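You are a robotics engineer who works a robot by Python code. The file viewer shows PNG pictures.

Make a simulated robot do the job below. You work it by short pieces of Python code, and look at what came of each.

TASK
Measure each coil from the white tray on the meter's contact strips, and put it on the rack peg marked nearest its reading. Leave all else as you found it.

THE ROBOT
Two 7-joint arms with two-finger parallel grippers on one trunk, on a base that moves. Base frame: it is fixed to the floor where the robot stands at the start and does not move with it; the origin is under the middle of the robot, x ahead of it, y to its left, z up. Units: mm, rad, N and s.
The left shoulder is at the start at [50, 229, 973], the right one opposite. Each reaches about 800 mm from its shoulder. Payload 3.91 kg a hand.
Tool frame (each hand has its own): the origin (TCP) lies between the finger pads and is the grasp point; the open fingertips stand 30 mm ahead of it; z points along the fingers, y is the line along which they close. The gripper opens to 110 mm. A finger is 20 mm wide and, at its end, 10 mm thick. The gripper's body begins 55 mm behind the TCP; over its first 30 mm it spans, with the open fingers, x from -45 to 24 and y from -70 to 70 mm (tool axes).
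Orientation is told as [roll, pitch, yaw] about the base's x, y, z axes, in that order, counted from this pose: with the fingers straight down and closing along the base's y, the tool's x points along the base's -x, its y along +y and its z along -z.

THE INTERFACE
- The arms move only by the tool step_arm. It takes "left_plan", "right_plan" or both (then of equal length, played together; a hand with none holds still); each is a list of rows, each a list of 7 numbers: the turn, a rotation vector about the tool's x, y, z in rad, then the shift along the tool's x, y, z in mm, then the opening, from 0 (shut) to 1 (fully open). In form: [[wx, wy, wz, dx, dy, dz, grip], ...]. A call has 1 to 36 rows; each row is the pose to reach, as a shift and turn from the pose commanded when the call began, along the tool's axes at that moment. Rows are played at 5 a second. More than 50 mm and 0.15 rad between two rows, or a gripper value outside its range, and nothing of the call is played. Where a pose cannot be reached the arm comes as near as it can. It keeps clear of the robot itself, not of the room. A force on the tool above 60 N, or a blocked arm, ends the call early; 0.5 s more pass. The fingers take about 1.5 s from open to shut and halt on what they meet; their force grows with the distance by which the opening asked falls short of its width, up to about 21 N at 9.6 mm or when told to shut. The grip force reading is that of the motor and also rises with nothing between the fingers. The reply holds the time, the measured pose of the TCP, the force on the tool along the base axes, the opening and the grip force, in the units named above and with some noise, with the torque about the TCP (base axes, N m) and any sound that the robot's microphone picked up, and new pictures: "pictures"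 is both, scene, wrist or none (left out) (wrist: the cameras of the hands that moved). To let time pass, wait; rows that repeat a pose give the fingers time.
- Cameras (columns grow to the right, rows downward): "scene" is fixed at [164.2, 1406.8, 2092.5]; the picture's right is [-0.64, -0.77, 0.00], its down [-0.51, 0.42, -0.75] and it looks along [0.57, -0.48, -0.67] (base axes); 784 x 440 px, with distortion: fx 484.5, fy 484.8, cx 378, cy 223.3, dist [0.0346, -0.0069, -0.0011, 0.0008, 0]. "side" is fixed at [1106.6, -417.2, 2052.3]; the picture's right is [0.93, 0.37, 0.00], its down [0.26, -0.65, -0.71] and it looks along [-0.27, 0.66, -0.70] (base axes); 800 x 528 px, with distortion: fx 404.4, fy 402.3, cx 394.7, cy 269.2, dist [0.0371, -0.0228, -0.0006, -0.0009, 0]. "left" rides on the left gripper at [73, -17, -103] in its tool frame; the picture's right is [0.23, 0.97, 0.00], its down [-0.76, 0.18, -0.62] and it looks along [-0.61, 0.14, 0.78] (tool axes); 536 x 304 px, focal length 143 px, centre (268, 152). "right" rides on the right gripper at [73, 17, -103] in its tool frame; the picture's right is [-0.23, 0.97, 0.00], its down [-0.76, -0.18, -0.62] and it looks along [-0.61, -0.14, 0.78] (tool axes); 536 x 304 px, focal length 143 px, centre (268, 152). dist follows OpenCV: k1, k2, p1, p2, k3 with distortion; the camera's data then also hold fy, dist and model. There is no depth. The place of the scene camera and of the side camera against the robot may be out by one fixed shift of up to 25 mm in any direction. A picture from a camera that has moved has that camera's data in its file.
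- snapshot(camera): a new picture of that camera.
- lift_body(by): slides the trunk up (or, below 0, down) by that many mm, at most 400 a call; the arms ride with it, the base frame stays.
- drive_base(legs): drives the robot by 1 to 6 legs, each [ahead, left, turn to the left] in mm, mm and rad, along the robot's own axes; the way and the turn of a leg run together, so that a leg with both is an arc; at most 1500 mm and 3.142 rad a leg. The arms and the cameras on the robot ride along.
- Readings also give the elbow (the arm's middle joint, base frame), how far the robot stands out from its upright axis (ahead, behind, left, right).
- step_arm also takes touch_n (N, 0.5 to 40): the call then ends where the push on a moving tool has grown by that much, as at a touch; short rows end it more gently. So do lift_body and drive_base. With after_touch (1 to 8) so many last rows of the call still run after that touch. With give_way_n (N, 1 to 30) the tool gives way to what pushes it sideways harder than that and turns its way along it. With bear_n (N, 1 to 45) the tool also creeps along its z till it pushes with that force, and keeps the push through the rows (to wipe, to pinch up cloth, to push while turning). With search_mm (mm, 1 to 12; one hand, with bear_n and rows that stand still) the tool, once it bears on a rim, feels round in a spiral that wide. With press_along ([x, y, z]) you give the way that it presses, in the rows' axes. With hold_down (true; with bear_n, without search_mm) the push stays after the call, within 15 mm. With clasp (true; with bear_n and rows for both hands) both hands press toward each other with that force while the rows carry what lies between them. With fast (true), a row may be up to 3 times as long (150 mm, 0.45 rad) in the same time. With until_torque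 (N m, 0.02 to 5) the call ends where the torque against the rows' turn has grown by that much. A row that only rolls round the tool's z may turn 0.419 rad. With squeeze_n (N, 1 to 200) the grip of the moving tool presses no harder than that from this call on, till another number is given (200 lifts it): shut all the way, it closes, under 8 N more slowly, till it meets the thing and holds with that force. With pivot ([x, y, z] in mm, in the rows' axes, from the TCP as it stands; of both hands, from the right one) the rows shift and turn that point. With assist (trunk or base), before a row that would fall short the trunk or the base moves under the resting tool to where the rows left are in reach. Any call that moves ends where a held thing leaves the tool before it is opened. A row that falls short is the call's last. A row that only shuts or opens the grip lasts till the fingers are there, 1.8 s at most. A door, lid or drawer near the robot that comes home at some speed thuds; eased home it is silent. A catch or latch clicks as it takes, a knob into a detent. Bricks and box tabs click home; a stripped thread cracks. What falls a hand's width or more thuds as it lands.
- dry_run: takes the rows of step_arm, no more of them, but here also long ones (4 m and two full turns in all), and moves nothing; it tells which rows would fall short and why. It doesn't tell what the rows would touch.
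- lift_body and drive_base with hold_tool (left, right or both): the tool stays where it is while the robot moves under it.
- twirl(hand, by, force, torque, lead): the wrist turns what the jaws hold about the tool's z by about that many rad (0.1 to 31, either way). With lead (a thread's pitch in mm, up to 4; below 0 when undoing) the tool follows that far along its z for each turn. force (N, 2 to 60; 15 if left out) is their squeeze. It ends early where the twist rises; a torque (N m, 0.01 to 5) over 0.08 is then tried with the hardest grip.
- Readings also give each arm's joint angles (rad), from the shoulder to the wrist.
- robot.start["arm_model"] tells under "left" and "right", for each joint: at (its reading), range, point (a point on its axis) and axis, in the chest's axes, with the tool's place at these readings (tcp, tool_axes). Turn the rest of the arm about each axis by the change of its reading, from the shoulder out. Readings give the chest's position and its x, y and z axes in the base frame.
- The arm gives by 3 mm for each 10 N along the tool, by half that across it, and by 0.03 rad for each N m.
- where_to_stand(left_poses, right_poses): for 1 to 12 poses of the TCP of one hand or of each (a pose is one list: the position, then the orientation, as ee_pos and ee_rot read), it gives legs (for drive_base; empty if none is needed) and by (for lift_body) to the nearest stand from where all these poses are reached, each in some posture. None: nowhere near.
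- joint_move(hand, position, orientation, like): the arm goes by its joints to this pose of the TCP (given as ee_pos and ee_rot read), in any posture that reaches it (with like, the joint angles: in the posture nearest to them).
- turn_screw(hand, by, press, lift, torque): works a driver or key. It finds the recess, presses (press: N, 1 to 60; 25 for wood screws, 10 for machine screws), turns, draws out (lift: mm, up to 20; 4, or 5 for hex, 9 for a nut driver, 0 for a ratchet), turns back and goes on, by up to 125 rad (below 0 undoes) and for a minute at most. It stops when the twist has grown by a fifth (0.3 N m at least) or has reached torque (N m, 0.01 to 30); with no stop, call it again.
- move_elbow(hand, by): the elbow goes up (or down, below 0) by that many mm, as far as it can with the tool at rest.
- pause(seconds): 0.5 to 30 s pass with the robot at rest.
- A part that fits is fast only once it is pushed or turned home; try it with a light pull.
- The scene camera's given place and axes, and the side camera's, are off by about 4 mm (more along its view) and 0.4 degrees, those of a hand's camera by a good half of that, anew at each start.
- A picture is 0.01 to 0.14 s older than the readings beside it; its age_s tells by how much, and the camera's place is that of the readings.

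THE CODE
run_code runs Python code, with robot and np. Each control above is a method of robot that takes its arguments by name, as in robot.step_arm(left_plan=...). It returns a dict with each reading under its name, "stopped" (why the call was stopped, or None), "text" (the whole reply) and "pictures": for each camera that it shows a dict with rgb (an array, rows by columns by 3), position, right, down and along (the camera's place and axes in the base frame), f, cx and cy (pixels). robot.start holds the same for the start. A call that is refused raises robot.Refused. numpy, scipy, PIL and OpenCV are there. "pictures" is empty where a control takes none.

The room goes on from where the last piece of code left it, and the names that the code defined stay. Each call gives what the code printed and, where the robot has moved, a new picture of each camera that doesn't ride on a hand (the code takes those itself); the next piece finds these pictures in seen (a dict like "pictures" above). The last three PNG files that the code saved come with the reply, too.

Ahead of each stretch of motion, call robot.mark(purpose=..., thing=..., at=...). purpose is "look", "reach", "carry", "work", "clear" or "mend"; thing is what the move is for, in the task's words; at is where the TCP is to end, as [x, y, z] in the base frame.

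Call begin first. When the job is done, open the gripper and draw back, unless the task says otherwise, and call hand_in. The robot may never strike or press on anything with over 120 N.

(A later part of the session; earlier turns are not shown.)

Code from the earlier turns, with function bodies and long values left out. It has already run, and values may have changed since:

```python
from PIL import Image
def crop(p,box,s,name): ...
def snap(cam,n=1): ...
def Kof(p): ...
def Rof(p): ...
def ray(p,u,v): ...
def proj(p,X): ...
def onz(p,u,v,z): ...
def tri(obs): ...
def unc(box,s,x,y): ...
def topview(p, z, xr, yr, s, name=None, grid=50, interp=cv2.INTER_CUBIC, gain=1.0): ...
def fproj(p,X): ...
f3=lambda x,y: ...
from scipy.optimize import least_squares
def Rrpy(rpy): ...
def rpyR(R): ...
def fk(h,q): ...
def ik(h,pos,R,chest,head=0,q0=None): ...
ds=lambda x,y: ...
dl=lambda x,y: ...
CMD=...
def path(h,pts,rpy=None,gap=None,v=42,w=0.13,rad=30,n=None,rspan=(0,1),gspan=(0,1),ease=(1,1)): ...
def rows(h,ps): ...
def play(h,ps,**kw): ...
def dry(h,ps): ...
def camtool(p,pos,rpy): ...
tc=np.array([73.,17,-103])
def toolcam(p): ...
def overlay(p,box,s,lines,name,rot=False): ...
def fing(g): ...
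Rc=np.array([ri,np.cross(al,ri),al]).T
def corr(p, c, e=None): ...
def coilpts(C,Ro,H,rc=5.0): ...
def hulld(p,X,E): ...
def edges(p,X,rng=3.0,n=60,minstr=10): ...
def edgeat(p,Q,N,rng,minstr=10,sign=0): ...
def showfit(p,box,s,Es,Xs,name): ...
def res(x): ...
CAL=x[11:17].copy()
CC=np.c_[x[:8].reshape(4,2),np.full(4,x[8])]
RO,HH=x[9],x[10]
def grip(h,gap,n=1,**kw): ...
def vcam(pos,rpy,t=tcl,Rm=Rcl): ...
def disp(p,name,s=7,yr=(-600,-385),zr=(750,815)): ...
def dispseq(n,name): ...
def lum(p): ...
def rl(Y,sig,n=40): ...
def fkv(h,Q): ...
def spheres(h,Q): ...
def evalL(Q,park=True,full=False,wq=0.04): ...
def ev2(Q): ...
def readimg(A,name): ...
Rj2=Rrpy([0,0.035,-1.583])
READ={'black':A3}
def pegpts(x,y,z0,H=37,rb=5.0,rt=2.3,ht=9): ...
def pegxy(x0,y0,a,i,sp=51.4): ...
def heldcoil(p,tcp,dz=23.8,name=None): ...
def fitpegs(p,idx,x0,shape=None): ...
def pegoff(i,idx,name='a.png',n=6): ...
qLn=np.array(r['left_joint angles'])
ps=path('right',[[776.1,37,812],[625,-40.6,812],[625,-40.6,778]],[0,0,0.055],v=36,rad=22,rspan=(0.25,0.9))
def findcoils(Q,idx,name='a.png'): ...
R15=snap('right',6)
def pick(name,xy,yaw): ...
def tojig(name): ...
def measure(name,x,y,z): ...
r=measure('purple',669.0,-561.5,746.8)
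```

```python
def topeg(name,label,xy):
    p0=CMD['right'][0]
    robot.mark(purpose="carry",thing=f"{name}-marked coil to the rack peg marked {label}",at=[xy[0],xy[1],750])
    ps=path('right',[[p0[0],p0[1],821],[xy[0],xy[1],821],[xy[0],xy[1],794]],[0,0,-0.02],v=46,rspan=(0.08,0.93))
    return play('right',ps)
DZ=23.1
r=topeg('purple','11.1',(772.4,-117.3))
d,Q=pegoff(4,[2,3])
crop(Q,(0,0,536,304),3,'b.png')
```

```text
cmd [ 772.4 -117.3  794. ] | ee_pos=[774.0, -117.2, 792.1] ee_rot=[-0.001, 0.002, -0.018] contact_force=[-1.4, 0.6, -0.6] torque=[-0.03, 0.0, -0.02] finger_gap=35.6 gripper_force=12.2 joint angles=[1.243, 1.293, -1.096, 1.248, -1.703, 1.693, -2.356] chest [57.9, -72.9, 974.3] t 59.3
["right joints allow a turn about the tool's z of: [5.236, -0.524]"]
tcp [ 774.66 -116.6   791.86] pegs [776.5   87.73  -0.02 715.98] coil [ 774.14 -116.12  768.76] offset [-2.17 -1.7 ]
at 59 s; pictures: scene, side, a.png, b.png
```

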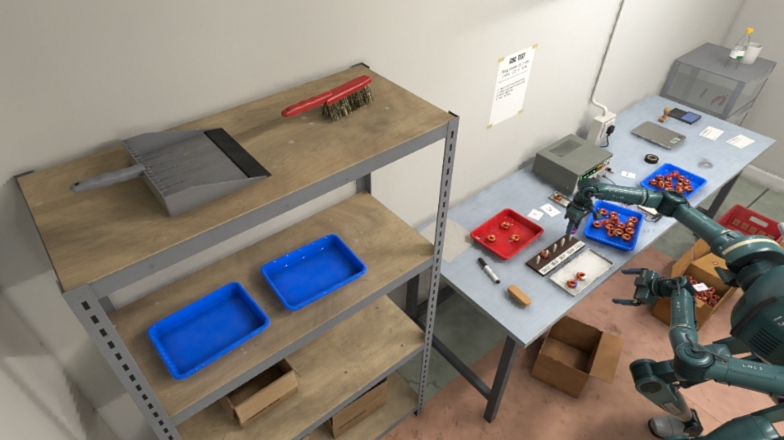

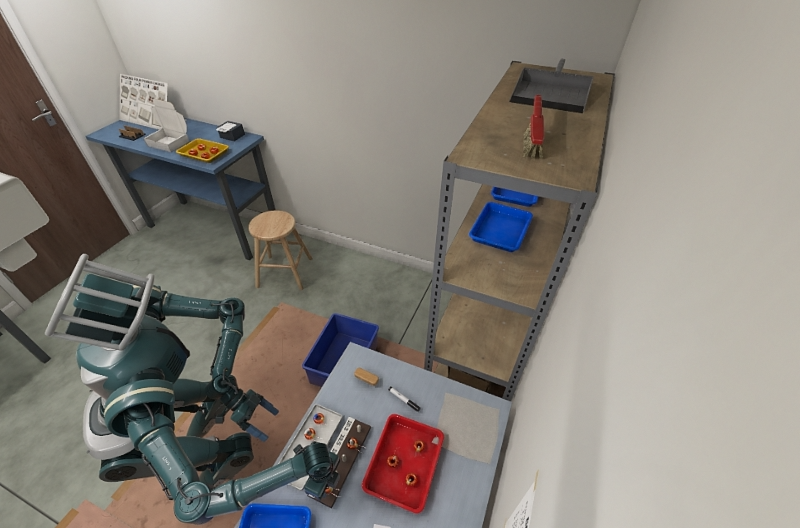

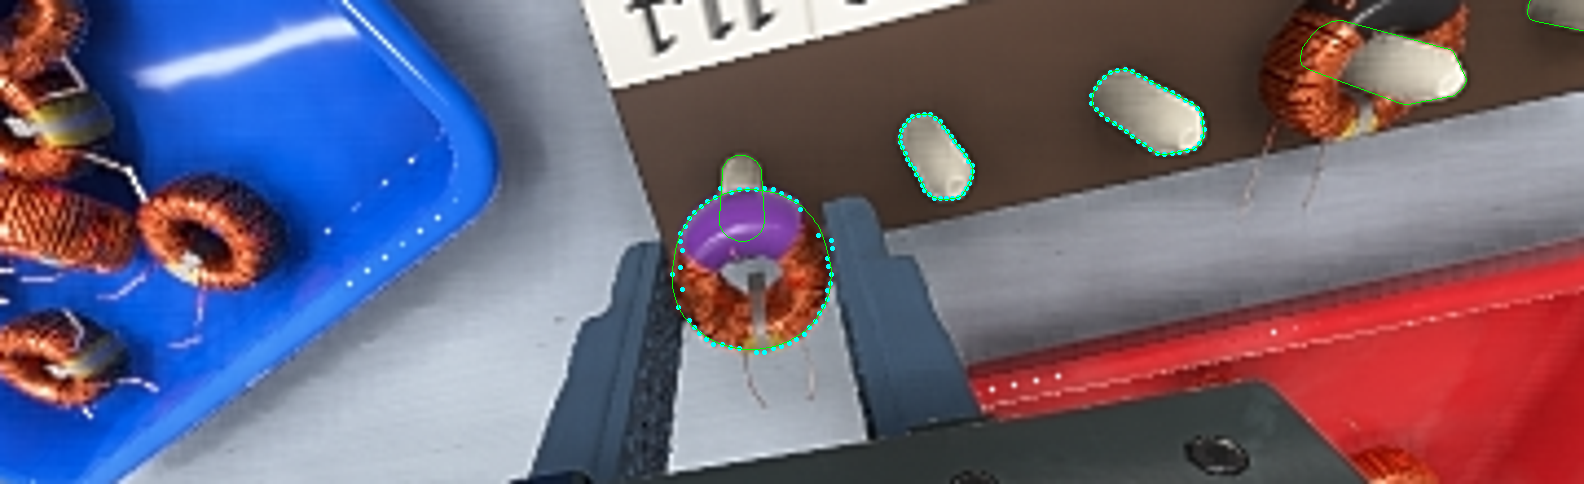

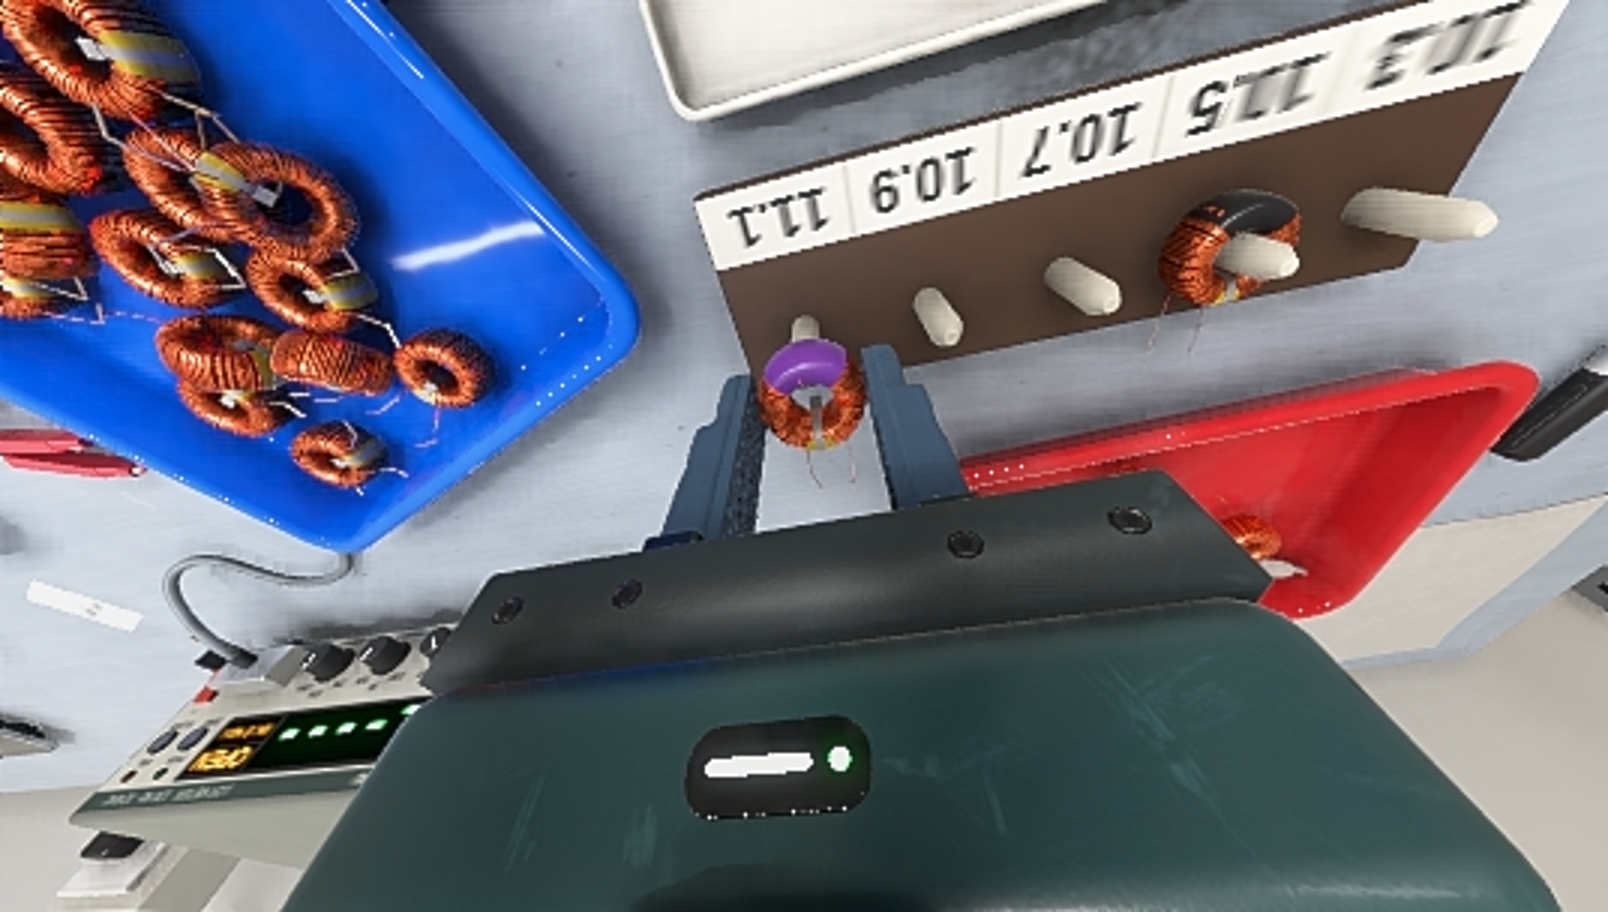

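```python
Image.fromarray(Q['rgb']).crop((20,205,150,280)).rotate(180).resize((1300,750),Image.LANCZOS).save('c.png')
def seat(name,label,d):
    p0,Rr,_=CMD['right'];x,y=p0[:2]+d
    robot.mark(purpose="carry",thing=f"{name}-marked coil onto the rack peg marked {label}",at=[float(x),float(y),749])
    ps=[[np.array([x,y,z]),Rr,0] for z in (791,787,783,779,774.5,770,765,760.5,756.5,753.5,751.5,750.3,749.3,748.3,747.3,746.3,745.5)]
    r=robot.step_arm(right_plan=rows('right',ps),touch_n=3)
    print(r['stopped'],r['text'].split('\n')[-1],r['right_ee_pos'],r['right_contact_force'],r['right_finger_gap'])
    CMD['right']=[np.array([x,y,r['right_ee_pos'][2] if r['stopped'] else 745.5]),Rr,0]
    Q=snap('right',6);crop(Q,(150,60,380,180),6,'a.png');return r
r=seat('purple','11.1',d)
```

```text
stopped in row 15 (right hand): the force on the tool changed by as much as was asked; the commanded pose now lies on the row's line, as far along as the tool got stopped in row 15 (right hand): the force on the tool changed by as much as was asked; the commanded pose now lies on the row's line, as far along as the tool got [771.5, -118.6, 749.6] [-1.0, 0.0, 0.9] 35.6
at 63 s; pictures: scene, side, c.png, a.png
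```

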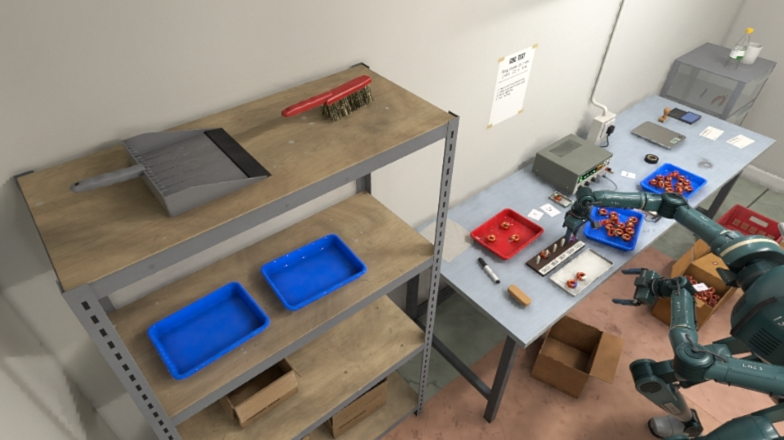

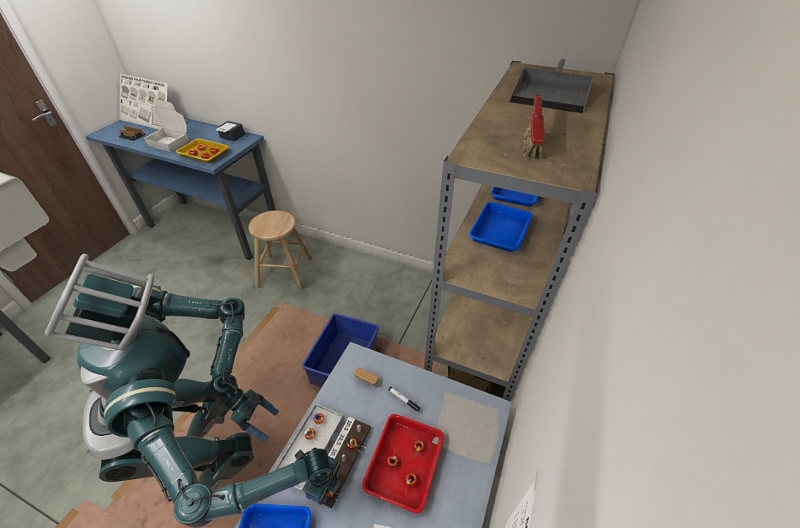

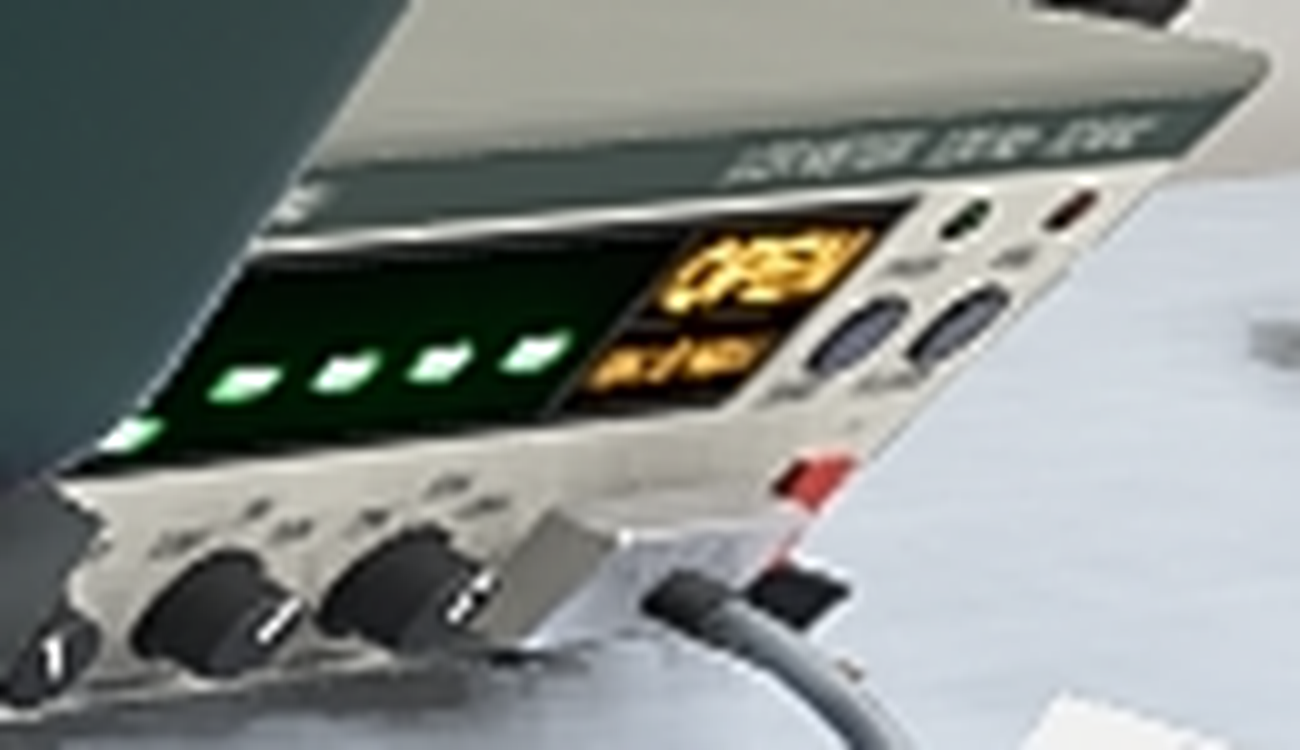

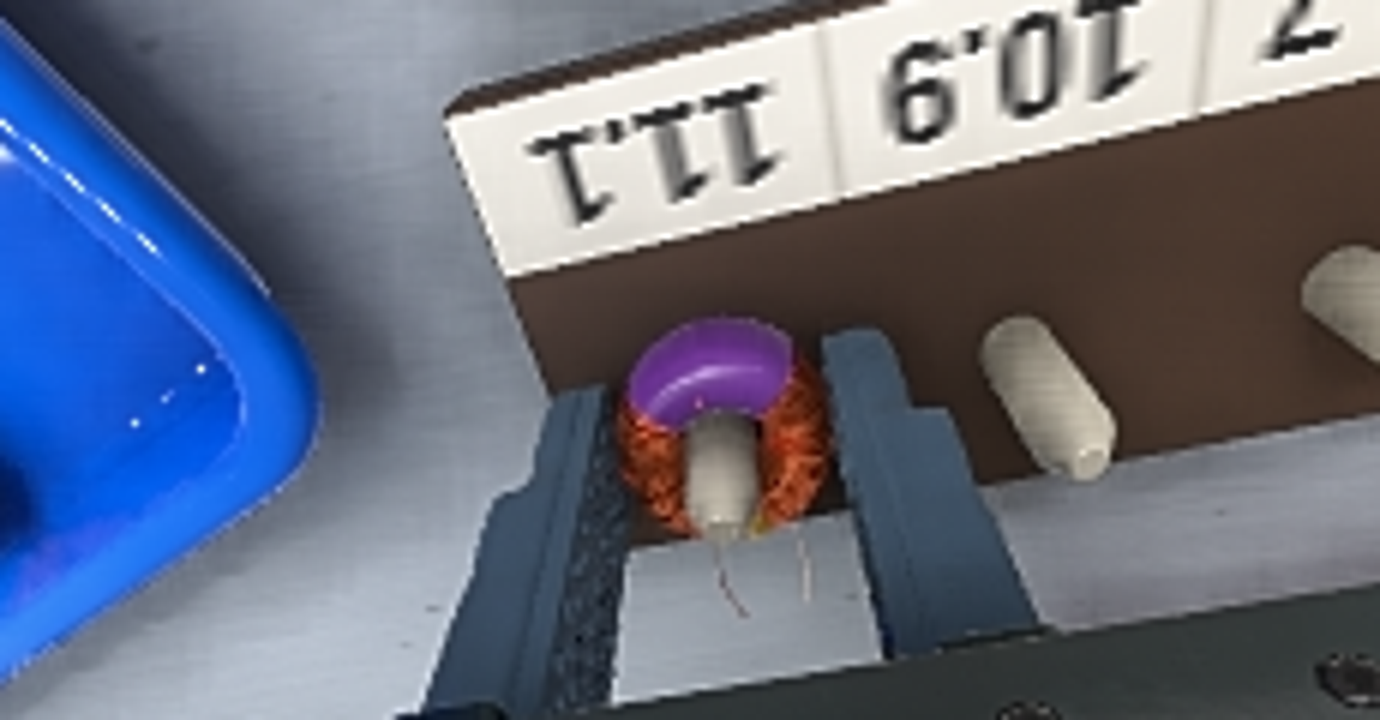

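```python
def nextcoil(prev,label,name,xy,yaw,gap=44):
    CMD['right'][0]=CMD['right'][0]+[0,0,0.8];p0=CMD['right'][0]
    robot.mark(purpose="clear",thing=f"{prev}-marked coil on the rack peg marked {label}",at=[float(p0[0]),float(p0[1]),805])
    r=grip('right',gap)
    if r['right_finger_gap']>gap-2:
        robot.mark(purpose="reach",thing=f"{name}-marked coil on the white tray",at=[xy[0],xy[1],739])
        return play('right',path('right',[[p0[0],p0[1],814],[xy[0],xy[1],814],[xy[0],xy[1],776]],[0,0,yaw],gap=44,gspan=(0.3,0.31),v=36,rad=22,rspan=(0.25,0.9)))
r=nextcoil('purple','11.1','white',(626,17.3),-0.11)
Q=snap('right',6);o,tcp=findcoils(Q,[0,1])
topview(corr(Q,CAL),706.5,(575,710),(-100,130),5.5,'c.png',grid=10)
```

```text
cmd [ 770.23 -119.    750.4 ] | ee_pos=[771.5, -118.6, 749.6] ee_rot=[-0.001, 0.003, -0.018] contact_force=[1.0, -0.6, -0.4] torque=[-0.02, 0.0, 0.01] finger_gap=43.8 gripper_force=0.2 joint angles=[1.15, 1.302, -1.121, 1.264, -1.686, 1.581, -2.346] chest [57.8, -72.9, 974.3] t 63.4
["right joints allow a turn about the tool's z of: [5.236, -0.524]"]
cmd [626.   17.3 776. ] | ee_pos=[625.6, 18.5, 775.7] ee_rot=[-0.001, 0.005, -0.11] contact_force=[0.0, -0.2, -0.2] torque=[0.02, -0.02, -0.01] finger_gap=43.8 gripper_force=0.1 joint angles=[1.166, 1.148, -1.084, 1.758, -1.705, 1.716, -1.63] chest [57.9, -72.9, 974.3] t 65.8
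["right joints allow a turn about the tool's z of: [4.538, -1.222]"]
0 [628.51  75.94 714.95] rel [  2.67  56.63 -60.19]
1 [626.88  19.13 714.95] rel [  1.04  -0.17 -60.19]
tcp [625.84  19.31 775.13]
at 66 s; pictures: scene, side, a.png, c.png
```

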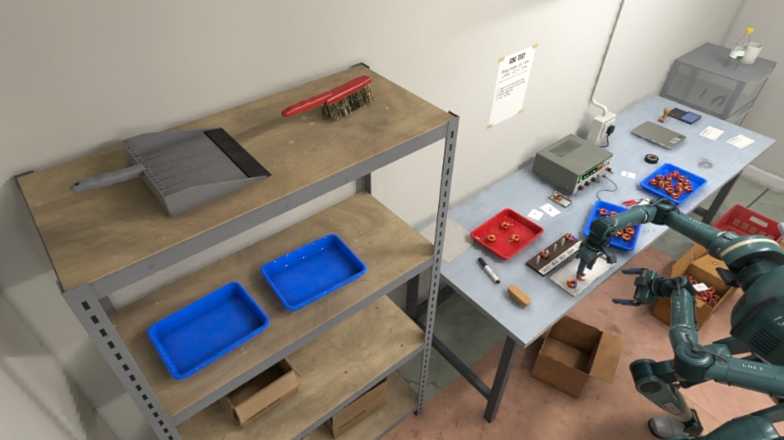

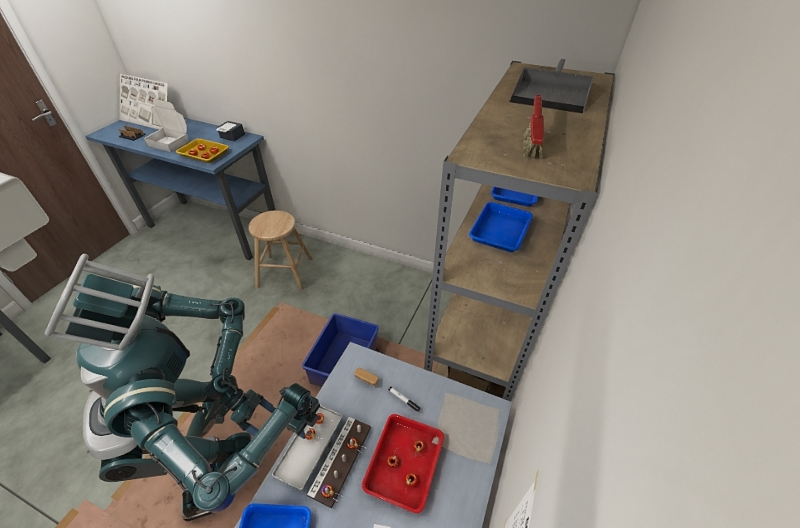

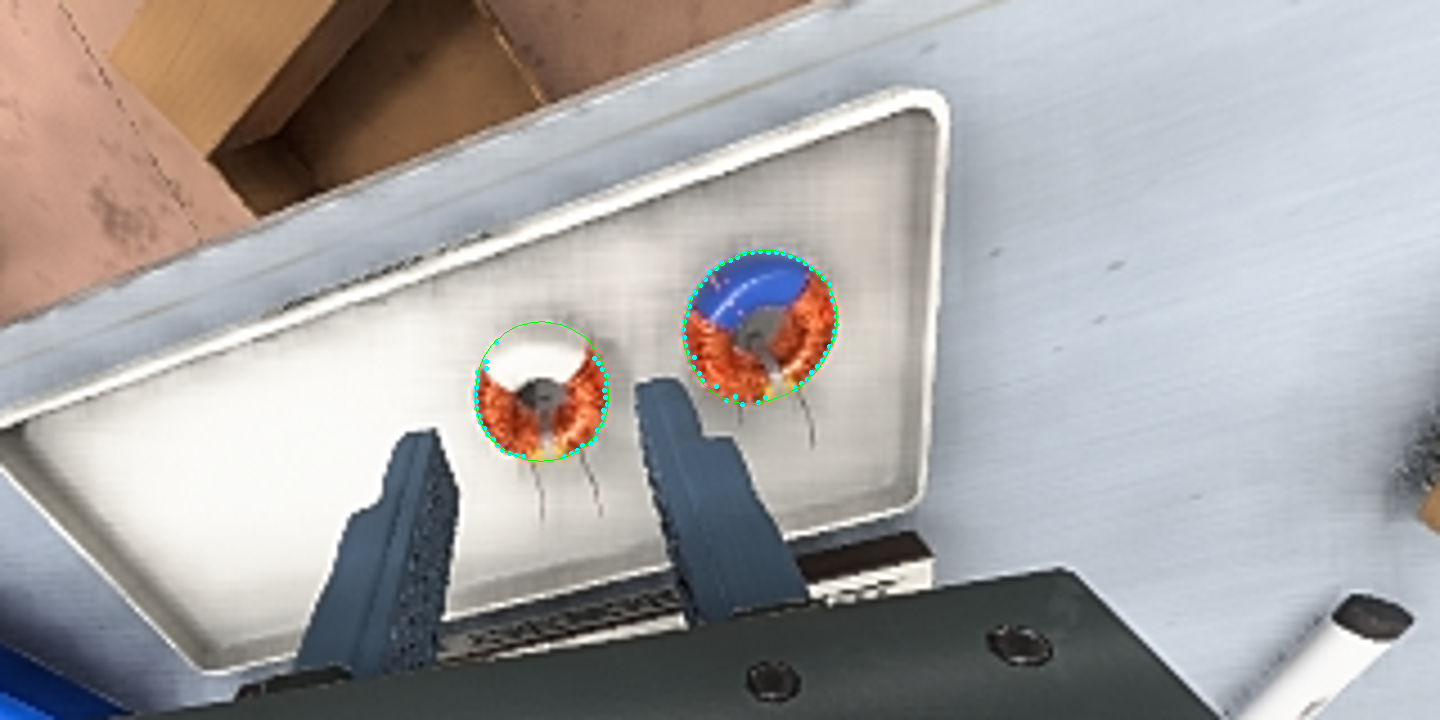

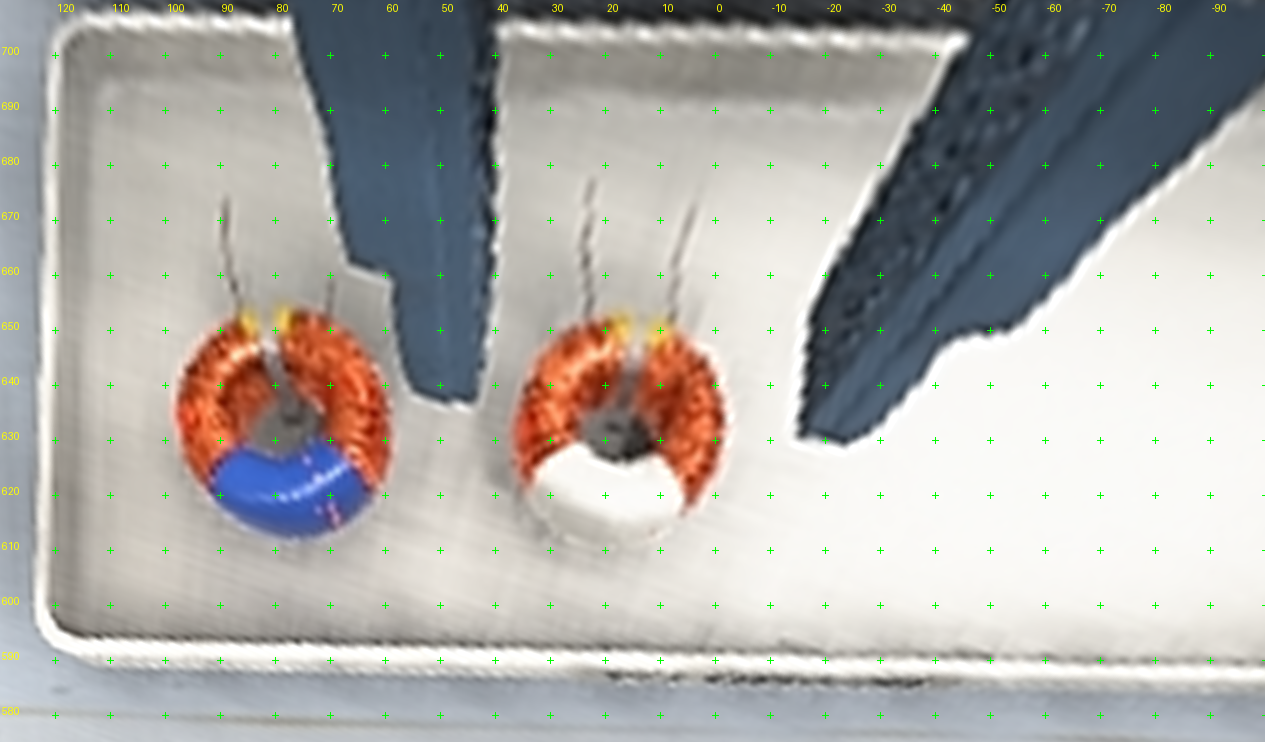

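```python
CMD['right'][0]=np.array([626,17.3,774.1])
r=pick('white',(626.6,17.0),-0.095)
if r:
    zg=r['right_ee_pos'][2];DZ=zg-715
    r=tojig('white')
    Q=snap('right',6);print(heldcoil(corr(toolcam(Q),CAL),[0,0,0],DZ)[0])
    crop(Q,(215,65,340,175),8,'a.png');topview(corr(Q,CAL),714,(600,750),(-640,-500),6,'b.png',grid=10)
```

```text
cmd [626.6  17.  738.8] | ee_pos=[626.9, 20.3, 740.7] ee_rot=[-0.003, 0.005, -0.101] contact_force=[0.1, 0.0, -0.7] torque=[-0.03, -0.03, 0.02] finger_gap=43.8 gripper_force=0.2 joint angles=[1.101, 1.147, -1.11, 1.745, -1.745, 1.632, -1.649] chest [57.8, -72.9, 974.3] t 67.8
["right joints allow a turn about the tool's z of: [4.712, -1.222]"]
cmd [626.6  17.  738.8] | ee_pos=[626.9, 20.3, 740.6] ee_rot=[0.001, 0.006, -0.093] contact_force=[0.2, -0.3, 0.0] torque=[-0.02, 0.02, -0.04] finger_gap=35.9 gripper_force=11.9 joint angles=[1.101, 1.147, -1.11, 1.745, -1.745, 1.632, -1.658] chest [57.9, -72.9, 974.3] t 68.6
["right joints allow a turn about the tool's z of: [4.712, -1.222]"]
cmd [ 669.6 -561.5  759. ] | ee_pos=[668.3, -560.9, 760.8] ee_rot=[-0.001, 0.031, -1.585] contact_force=[1.2, 0.0, -1.1] torque=[0.01, 0.01, 0.0] finger_gap=35.8 gripper_force=12.3 joint angles=[1.29, 2.054, -1.669, 0.972, -1.232, 1.372, -1.843] chest [57.8, -72.9, 974.2] t 72.9
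["right joints allow a turn about the tool's z of: [5.061, -1.047]"]
[ -0.32   0.68 -25.6 ]
at 73 s; pictures: scene, side, a.png, b.png
```

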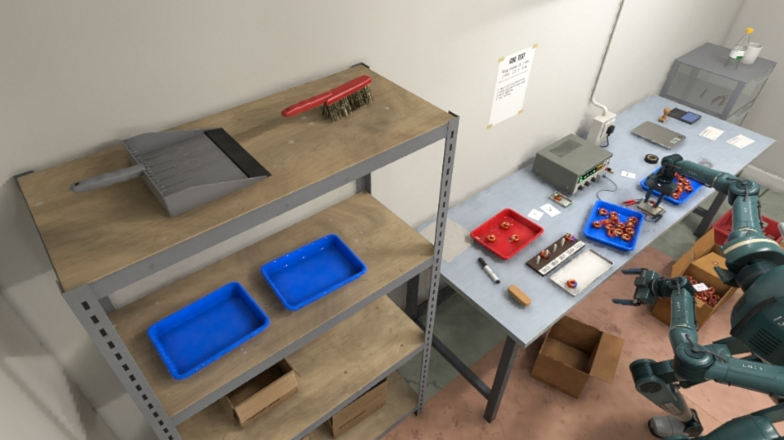

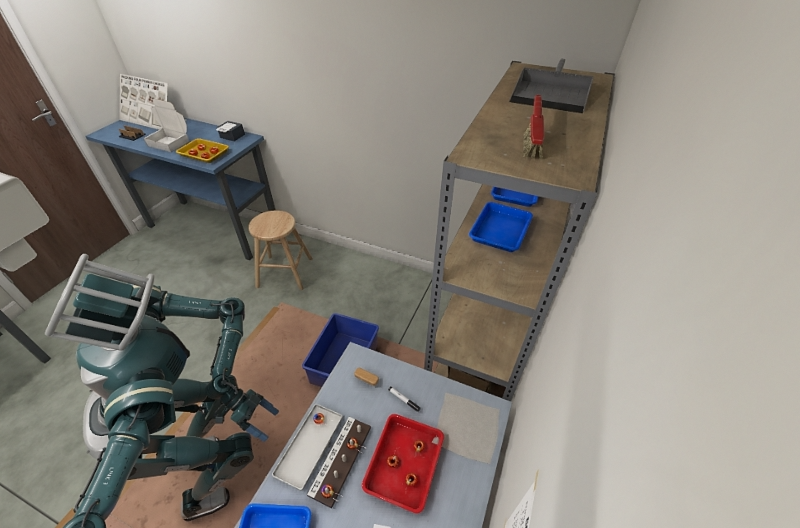

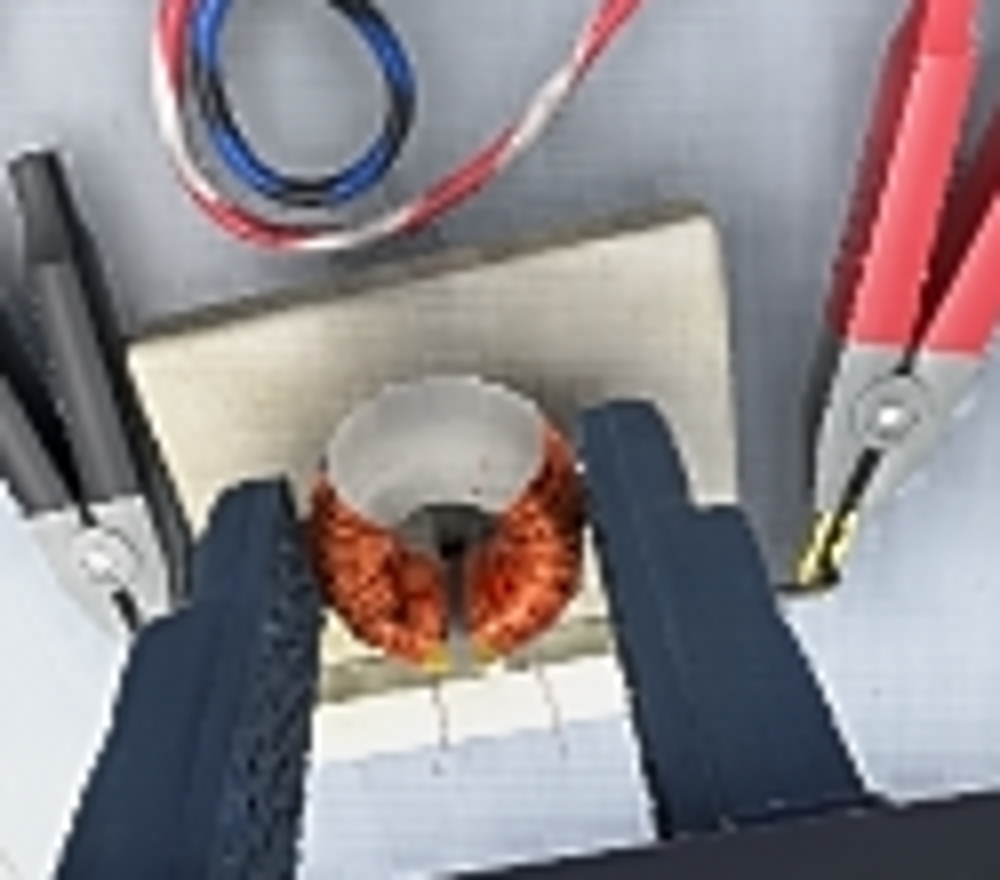

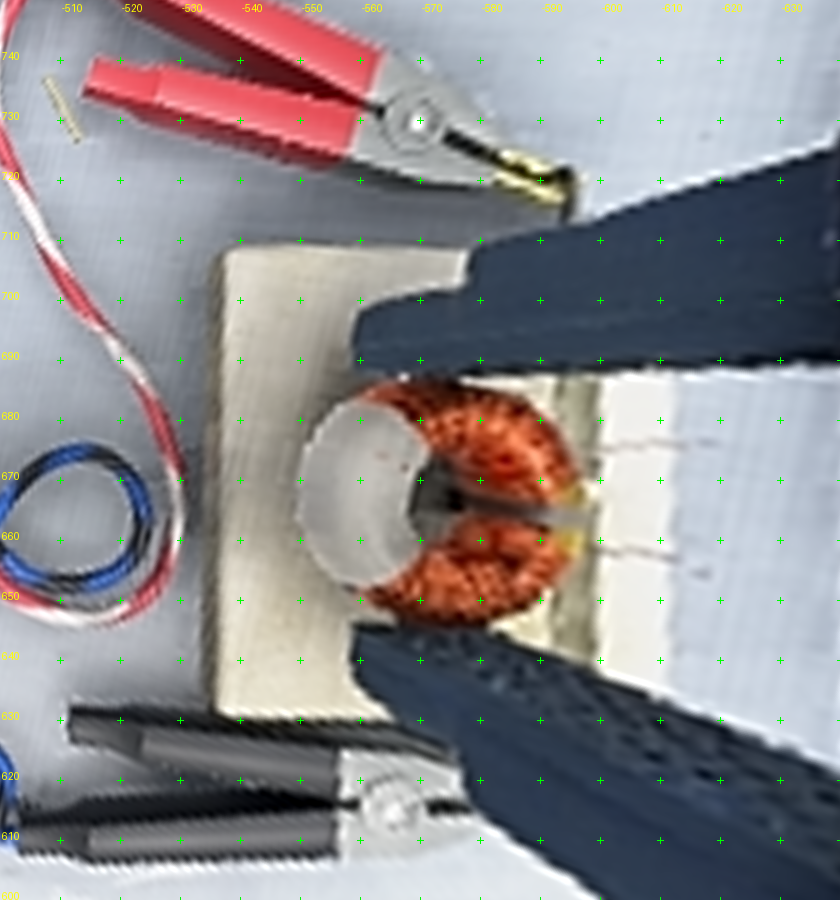

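```python
r=measure('white',670.0,-561.0,747.0)
```

```text
cmd [ 670. -561.  747.] | ee_pos=[670.9, -561.0, 751.5] ee_rot=[0.001, 0.031, -1.583] contact_force=[0.1, 0.3, 4.4] torque=[-0.05, 0.03, 0.02] finger_gap=35.8 gripper_force=12.0 joint angles=[1.344, 2.046, -1.705, 0.97, -1.258, 1.363, -1.838] chest [56.2, -73.0, 974.2] t 75.4
["right joints allow a turn about the tool's z of: [5.061, -1.047]"]
[0.1, 0.0, 4.8] [-0.02, -0.03, 0.01] [670.9, -561.0, 751.5]
at 76 s; pictures: scene, side, b.png, c.png
```

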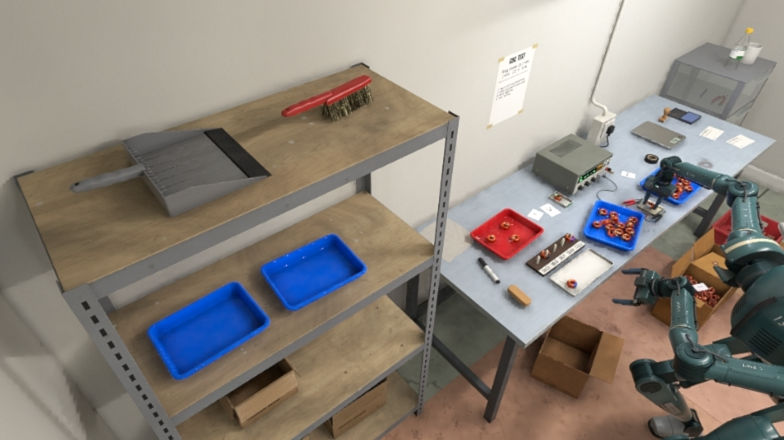

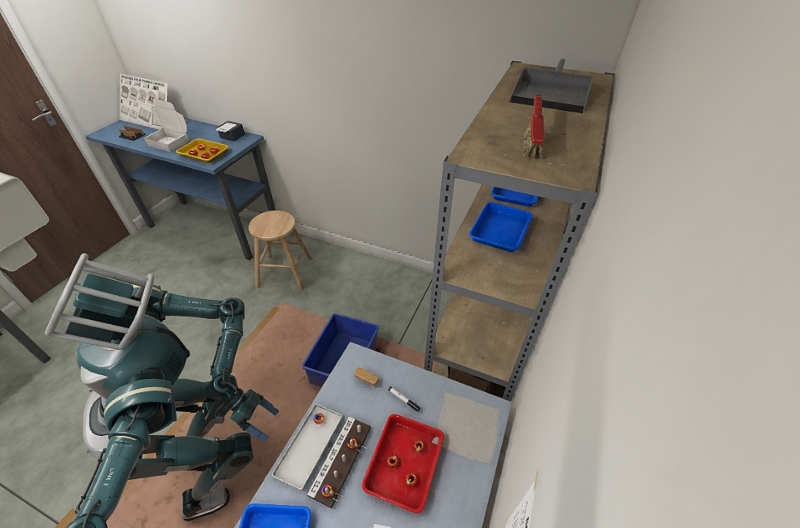

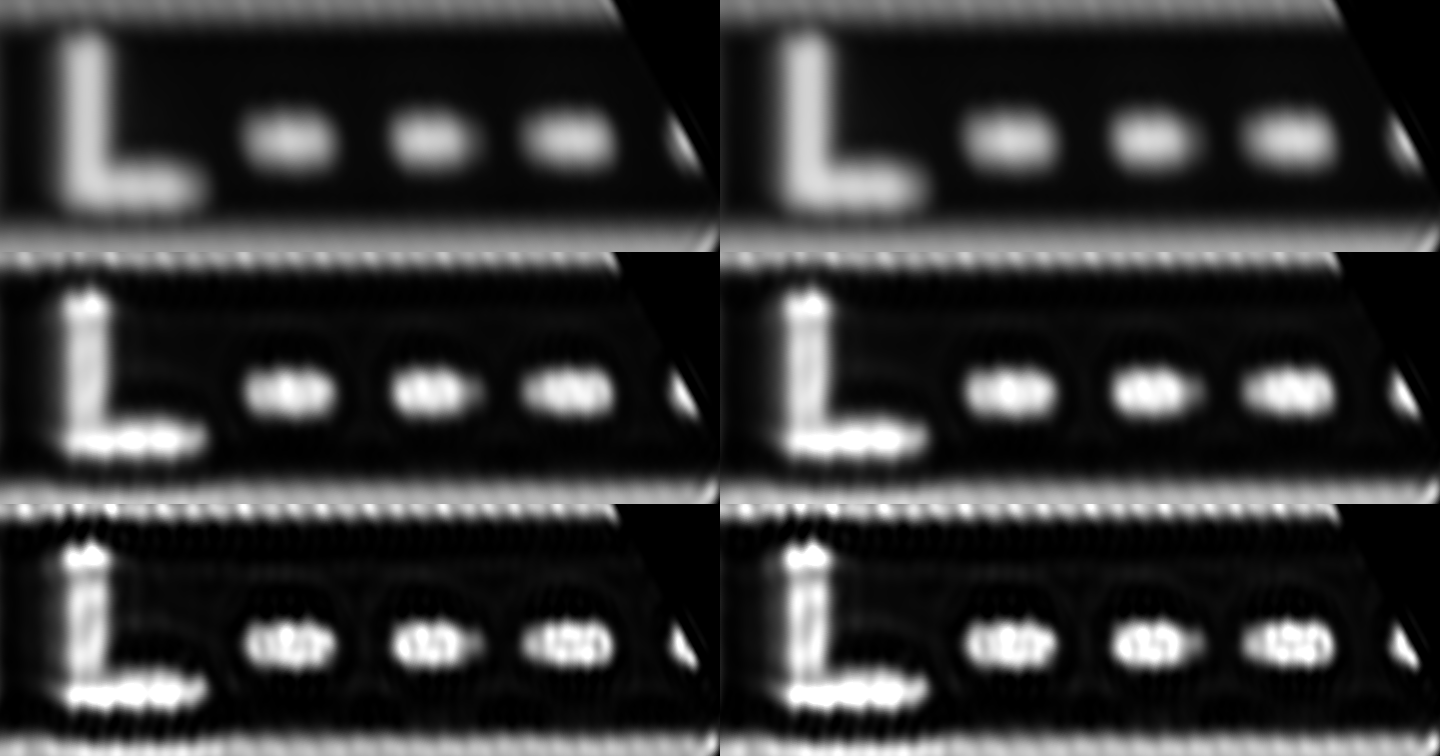

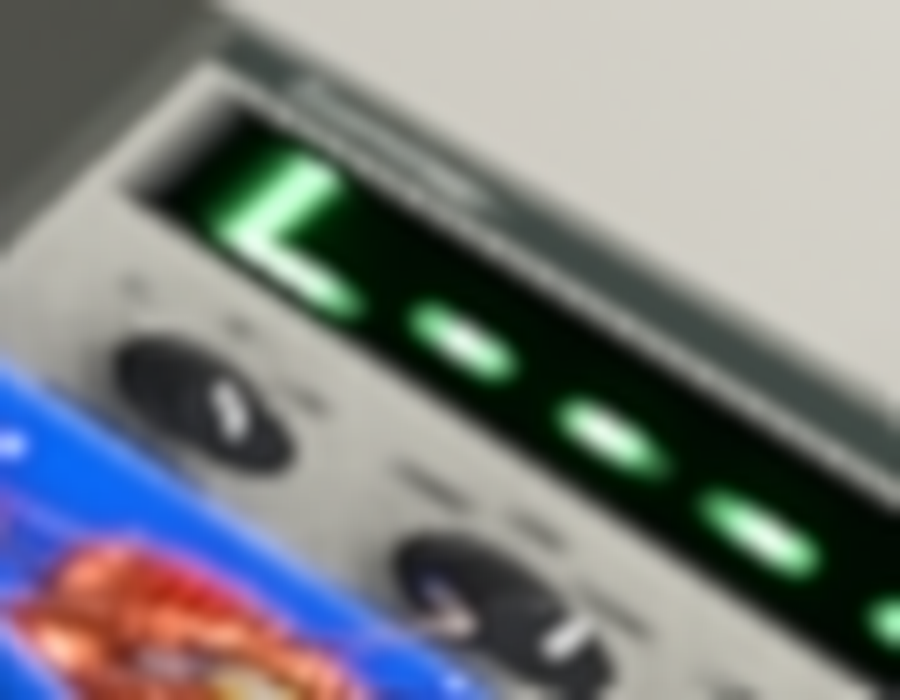

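```python
Q2=snap('right',10)
crop(Q2,(215,65,340,175),10,'a.png');topview(corr(Q2,CAL),715,(600,750),(-640,-500),7,'b.png',grid=10)
print(heldcoil(corr(toolcam(Q2),CAL),[0,0,0],DZ)[0])
a=np.hstack([np.array(Image.fromarray(q['rgb']).crop((245,105,300,170)).resize((660,780),Image.BICUBIC)) for q in (Q,Q2)]);Image.fromarray(a).save('c.png')
```

```text
[ -0.07   0.42 -25.6 ]
at 76 s; pictures: a.png, b.png, c.png
```

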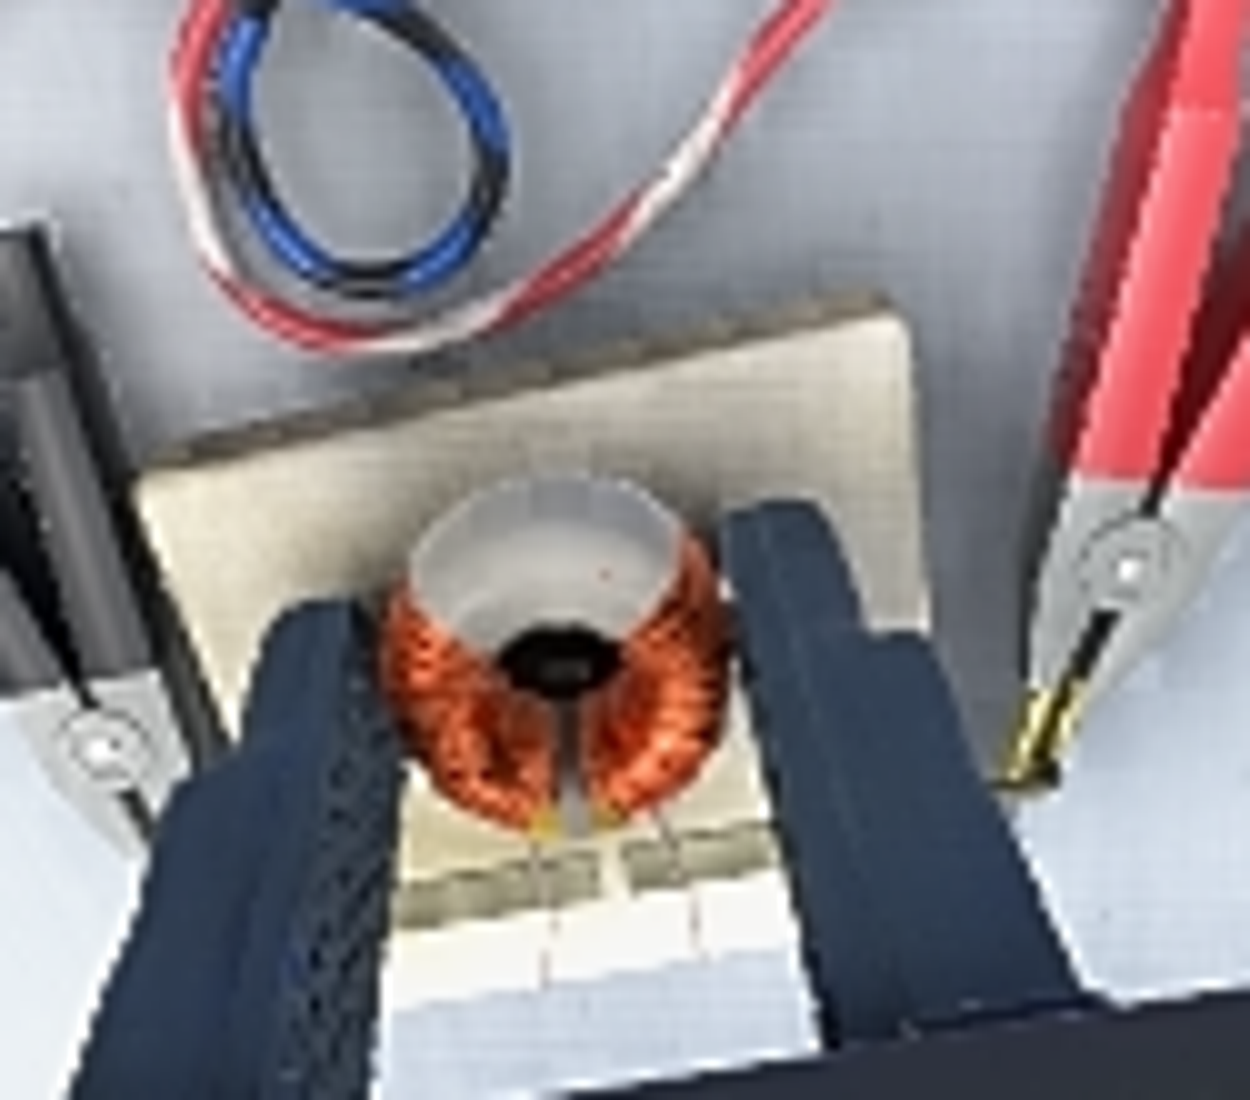

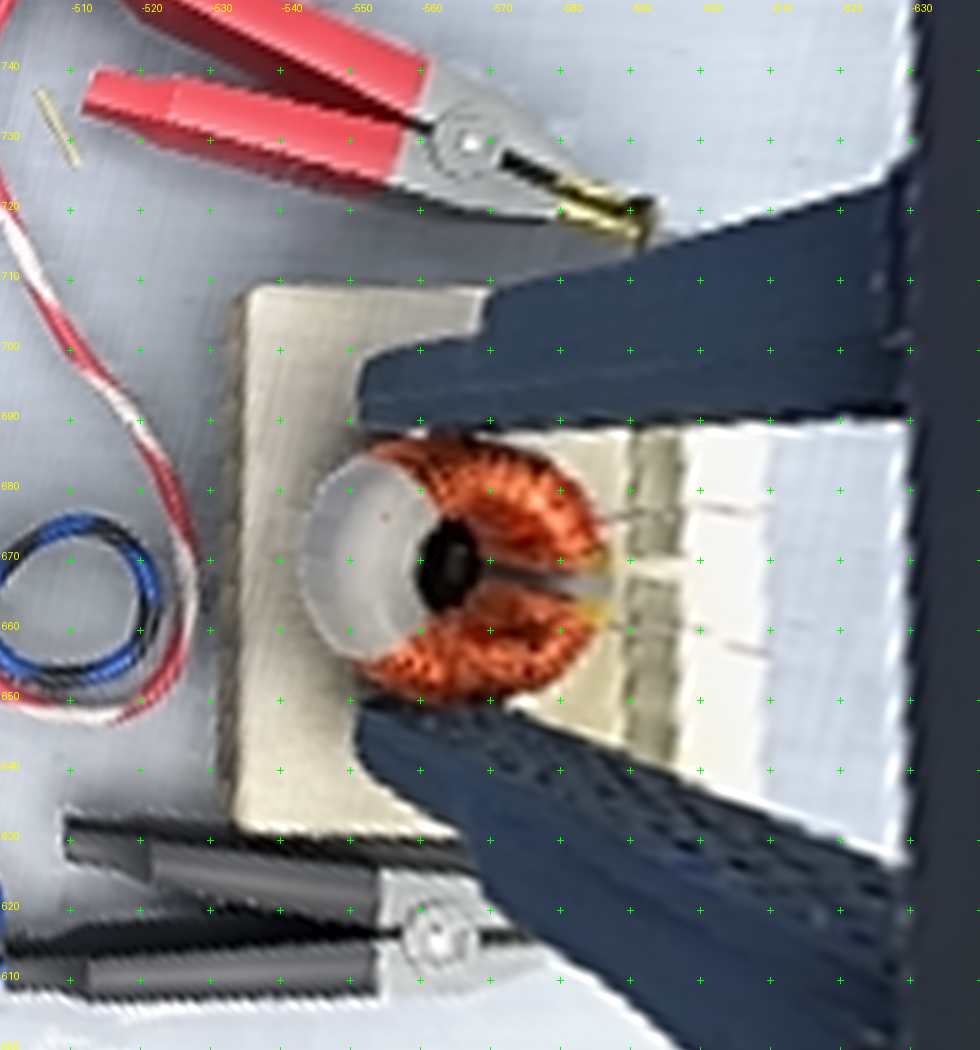

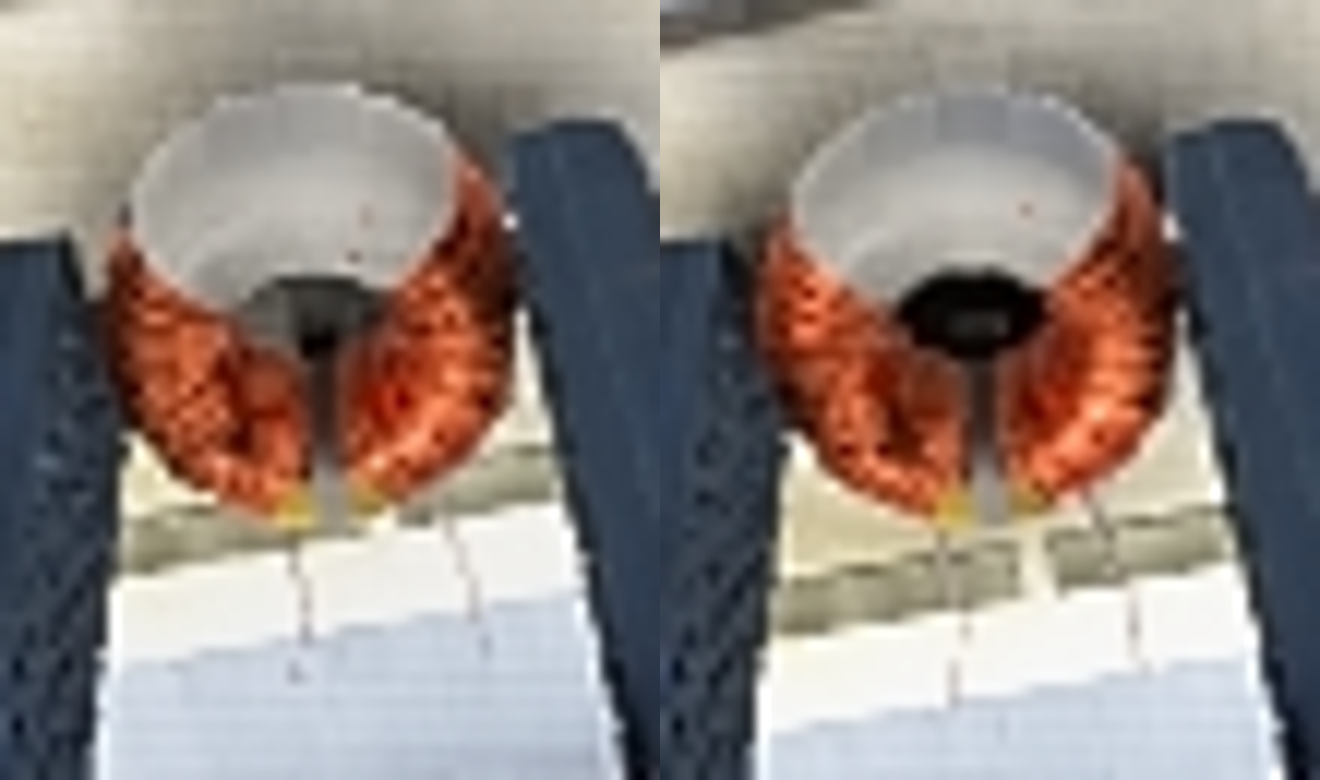

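```python
def readout(name):
    A=snap('left',10)
    r=robot.pause(seconds=0.6);print(r['right_contact_force'],r['right_torque'],r['right_ee_pos'])
    B=snap('left',16);READ[name]=B
    out=[]
    for Z in (A,B):
        Y=lum(Z)+1;col=[]
        for E in (Y,rl(Y,0.9,25),rl(Y,1.0,120)):
            q=dict(Z);q['rgbf']=np.repeat(E[...,None],3,2)*0.9
            col.append(disp(q,None,s=6,yr=(-520,-400),zr=(770,812)))
        out.append(np.vstack(col))
    Image.fromarray(np.hstack(out)).save('b.png')
    Image.fromarray(B['rgb']).crop((0,0,90,70)).rotate(180).resize((900,700),Image.LANCZOS).save('c.png')
    return r
ps=[[np.array([670,-561.6,747.1]),Rrpy([0,0.052,-1.583]),0]]+[[np.array([670,-562.2,747.2]),Rrpy([0,0.07,-1.583]),0]]*6
r=play('right',ps)
r=readout('white')
Q3=snap('right',8)
a=np.hstack([np.array(Image.fromarray(q['rgb']).crop((245,105,300,170)).resize((495,585),Image.BICUBIC)) for q in (Q,Q2,Q3)]);Image.fromarray(a).save('a.png')
```

```text
cmd [ 670.  -562.2  747.2] | ee_pos=[671.4, -560.6, 750.6] ee_rot=[0.002, 0.072, -1.584] contact_force=[-0.1, 0.1, 7.8] torque=[-0.02, -0.02, 0.01] finger_gap=35.8 gripper_force=12.2 joint angles=[1.368, 2.037, -1.719, 0.925, -1.225, 1.384, -1.878] chest [56.1, -72.9, 974.2] t 77.7
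["right joints allow a turn about the tool's z of: [5.061, -1.047]"]
[0.7, -0.5, 7.0] [-0.01, 0.0, 0.02] [671.4, -560.6, 750.6]
at 78 s; pictures: scene, side, b.png, c.png, a.png
```

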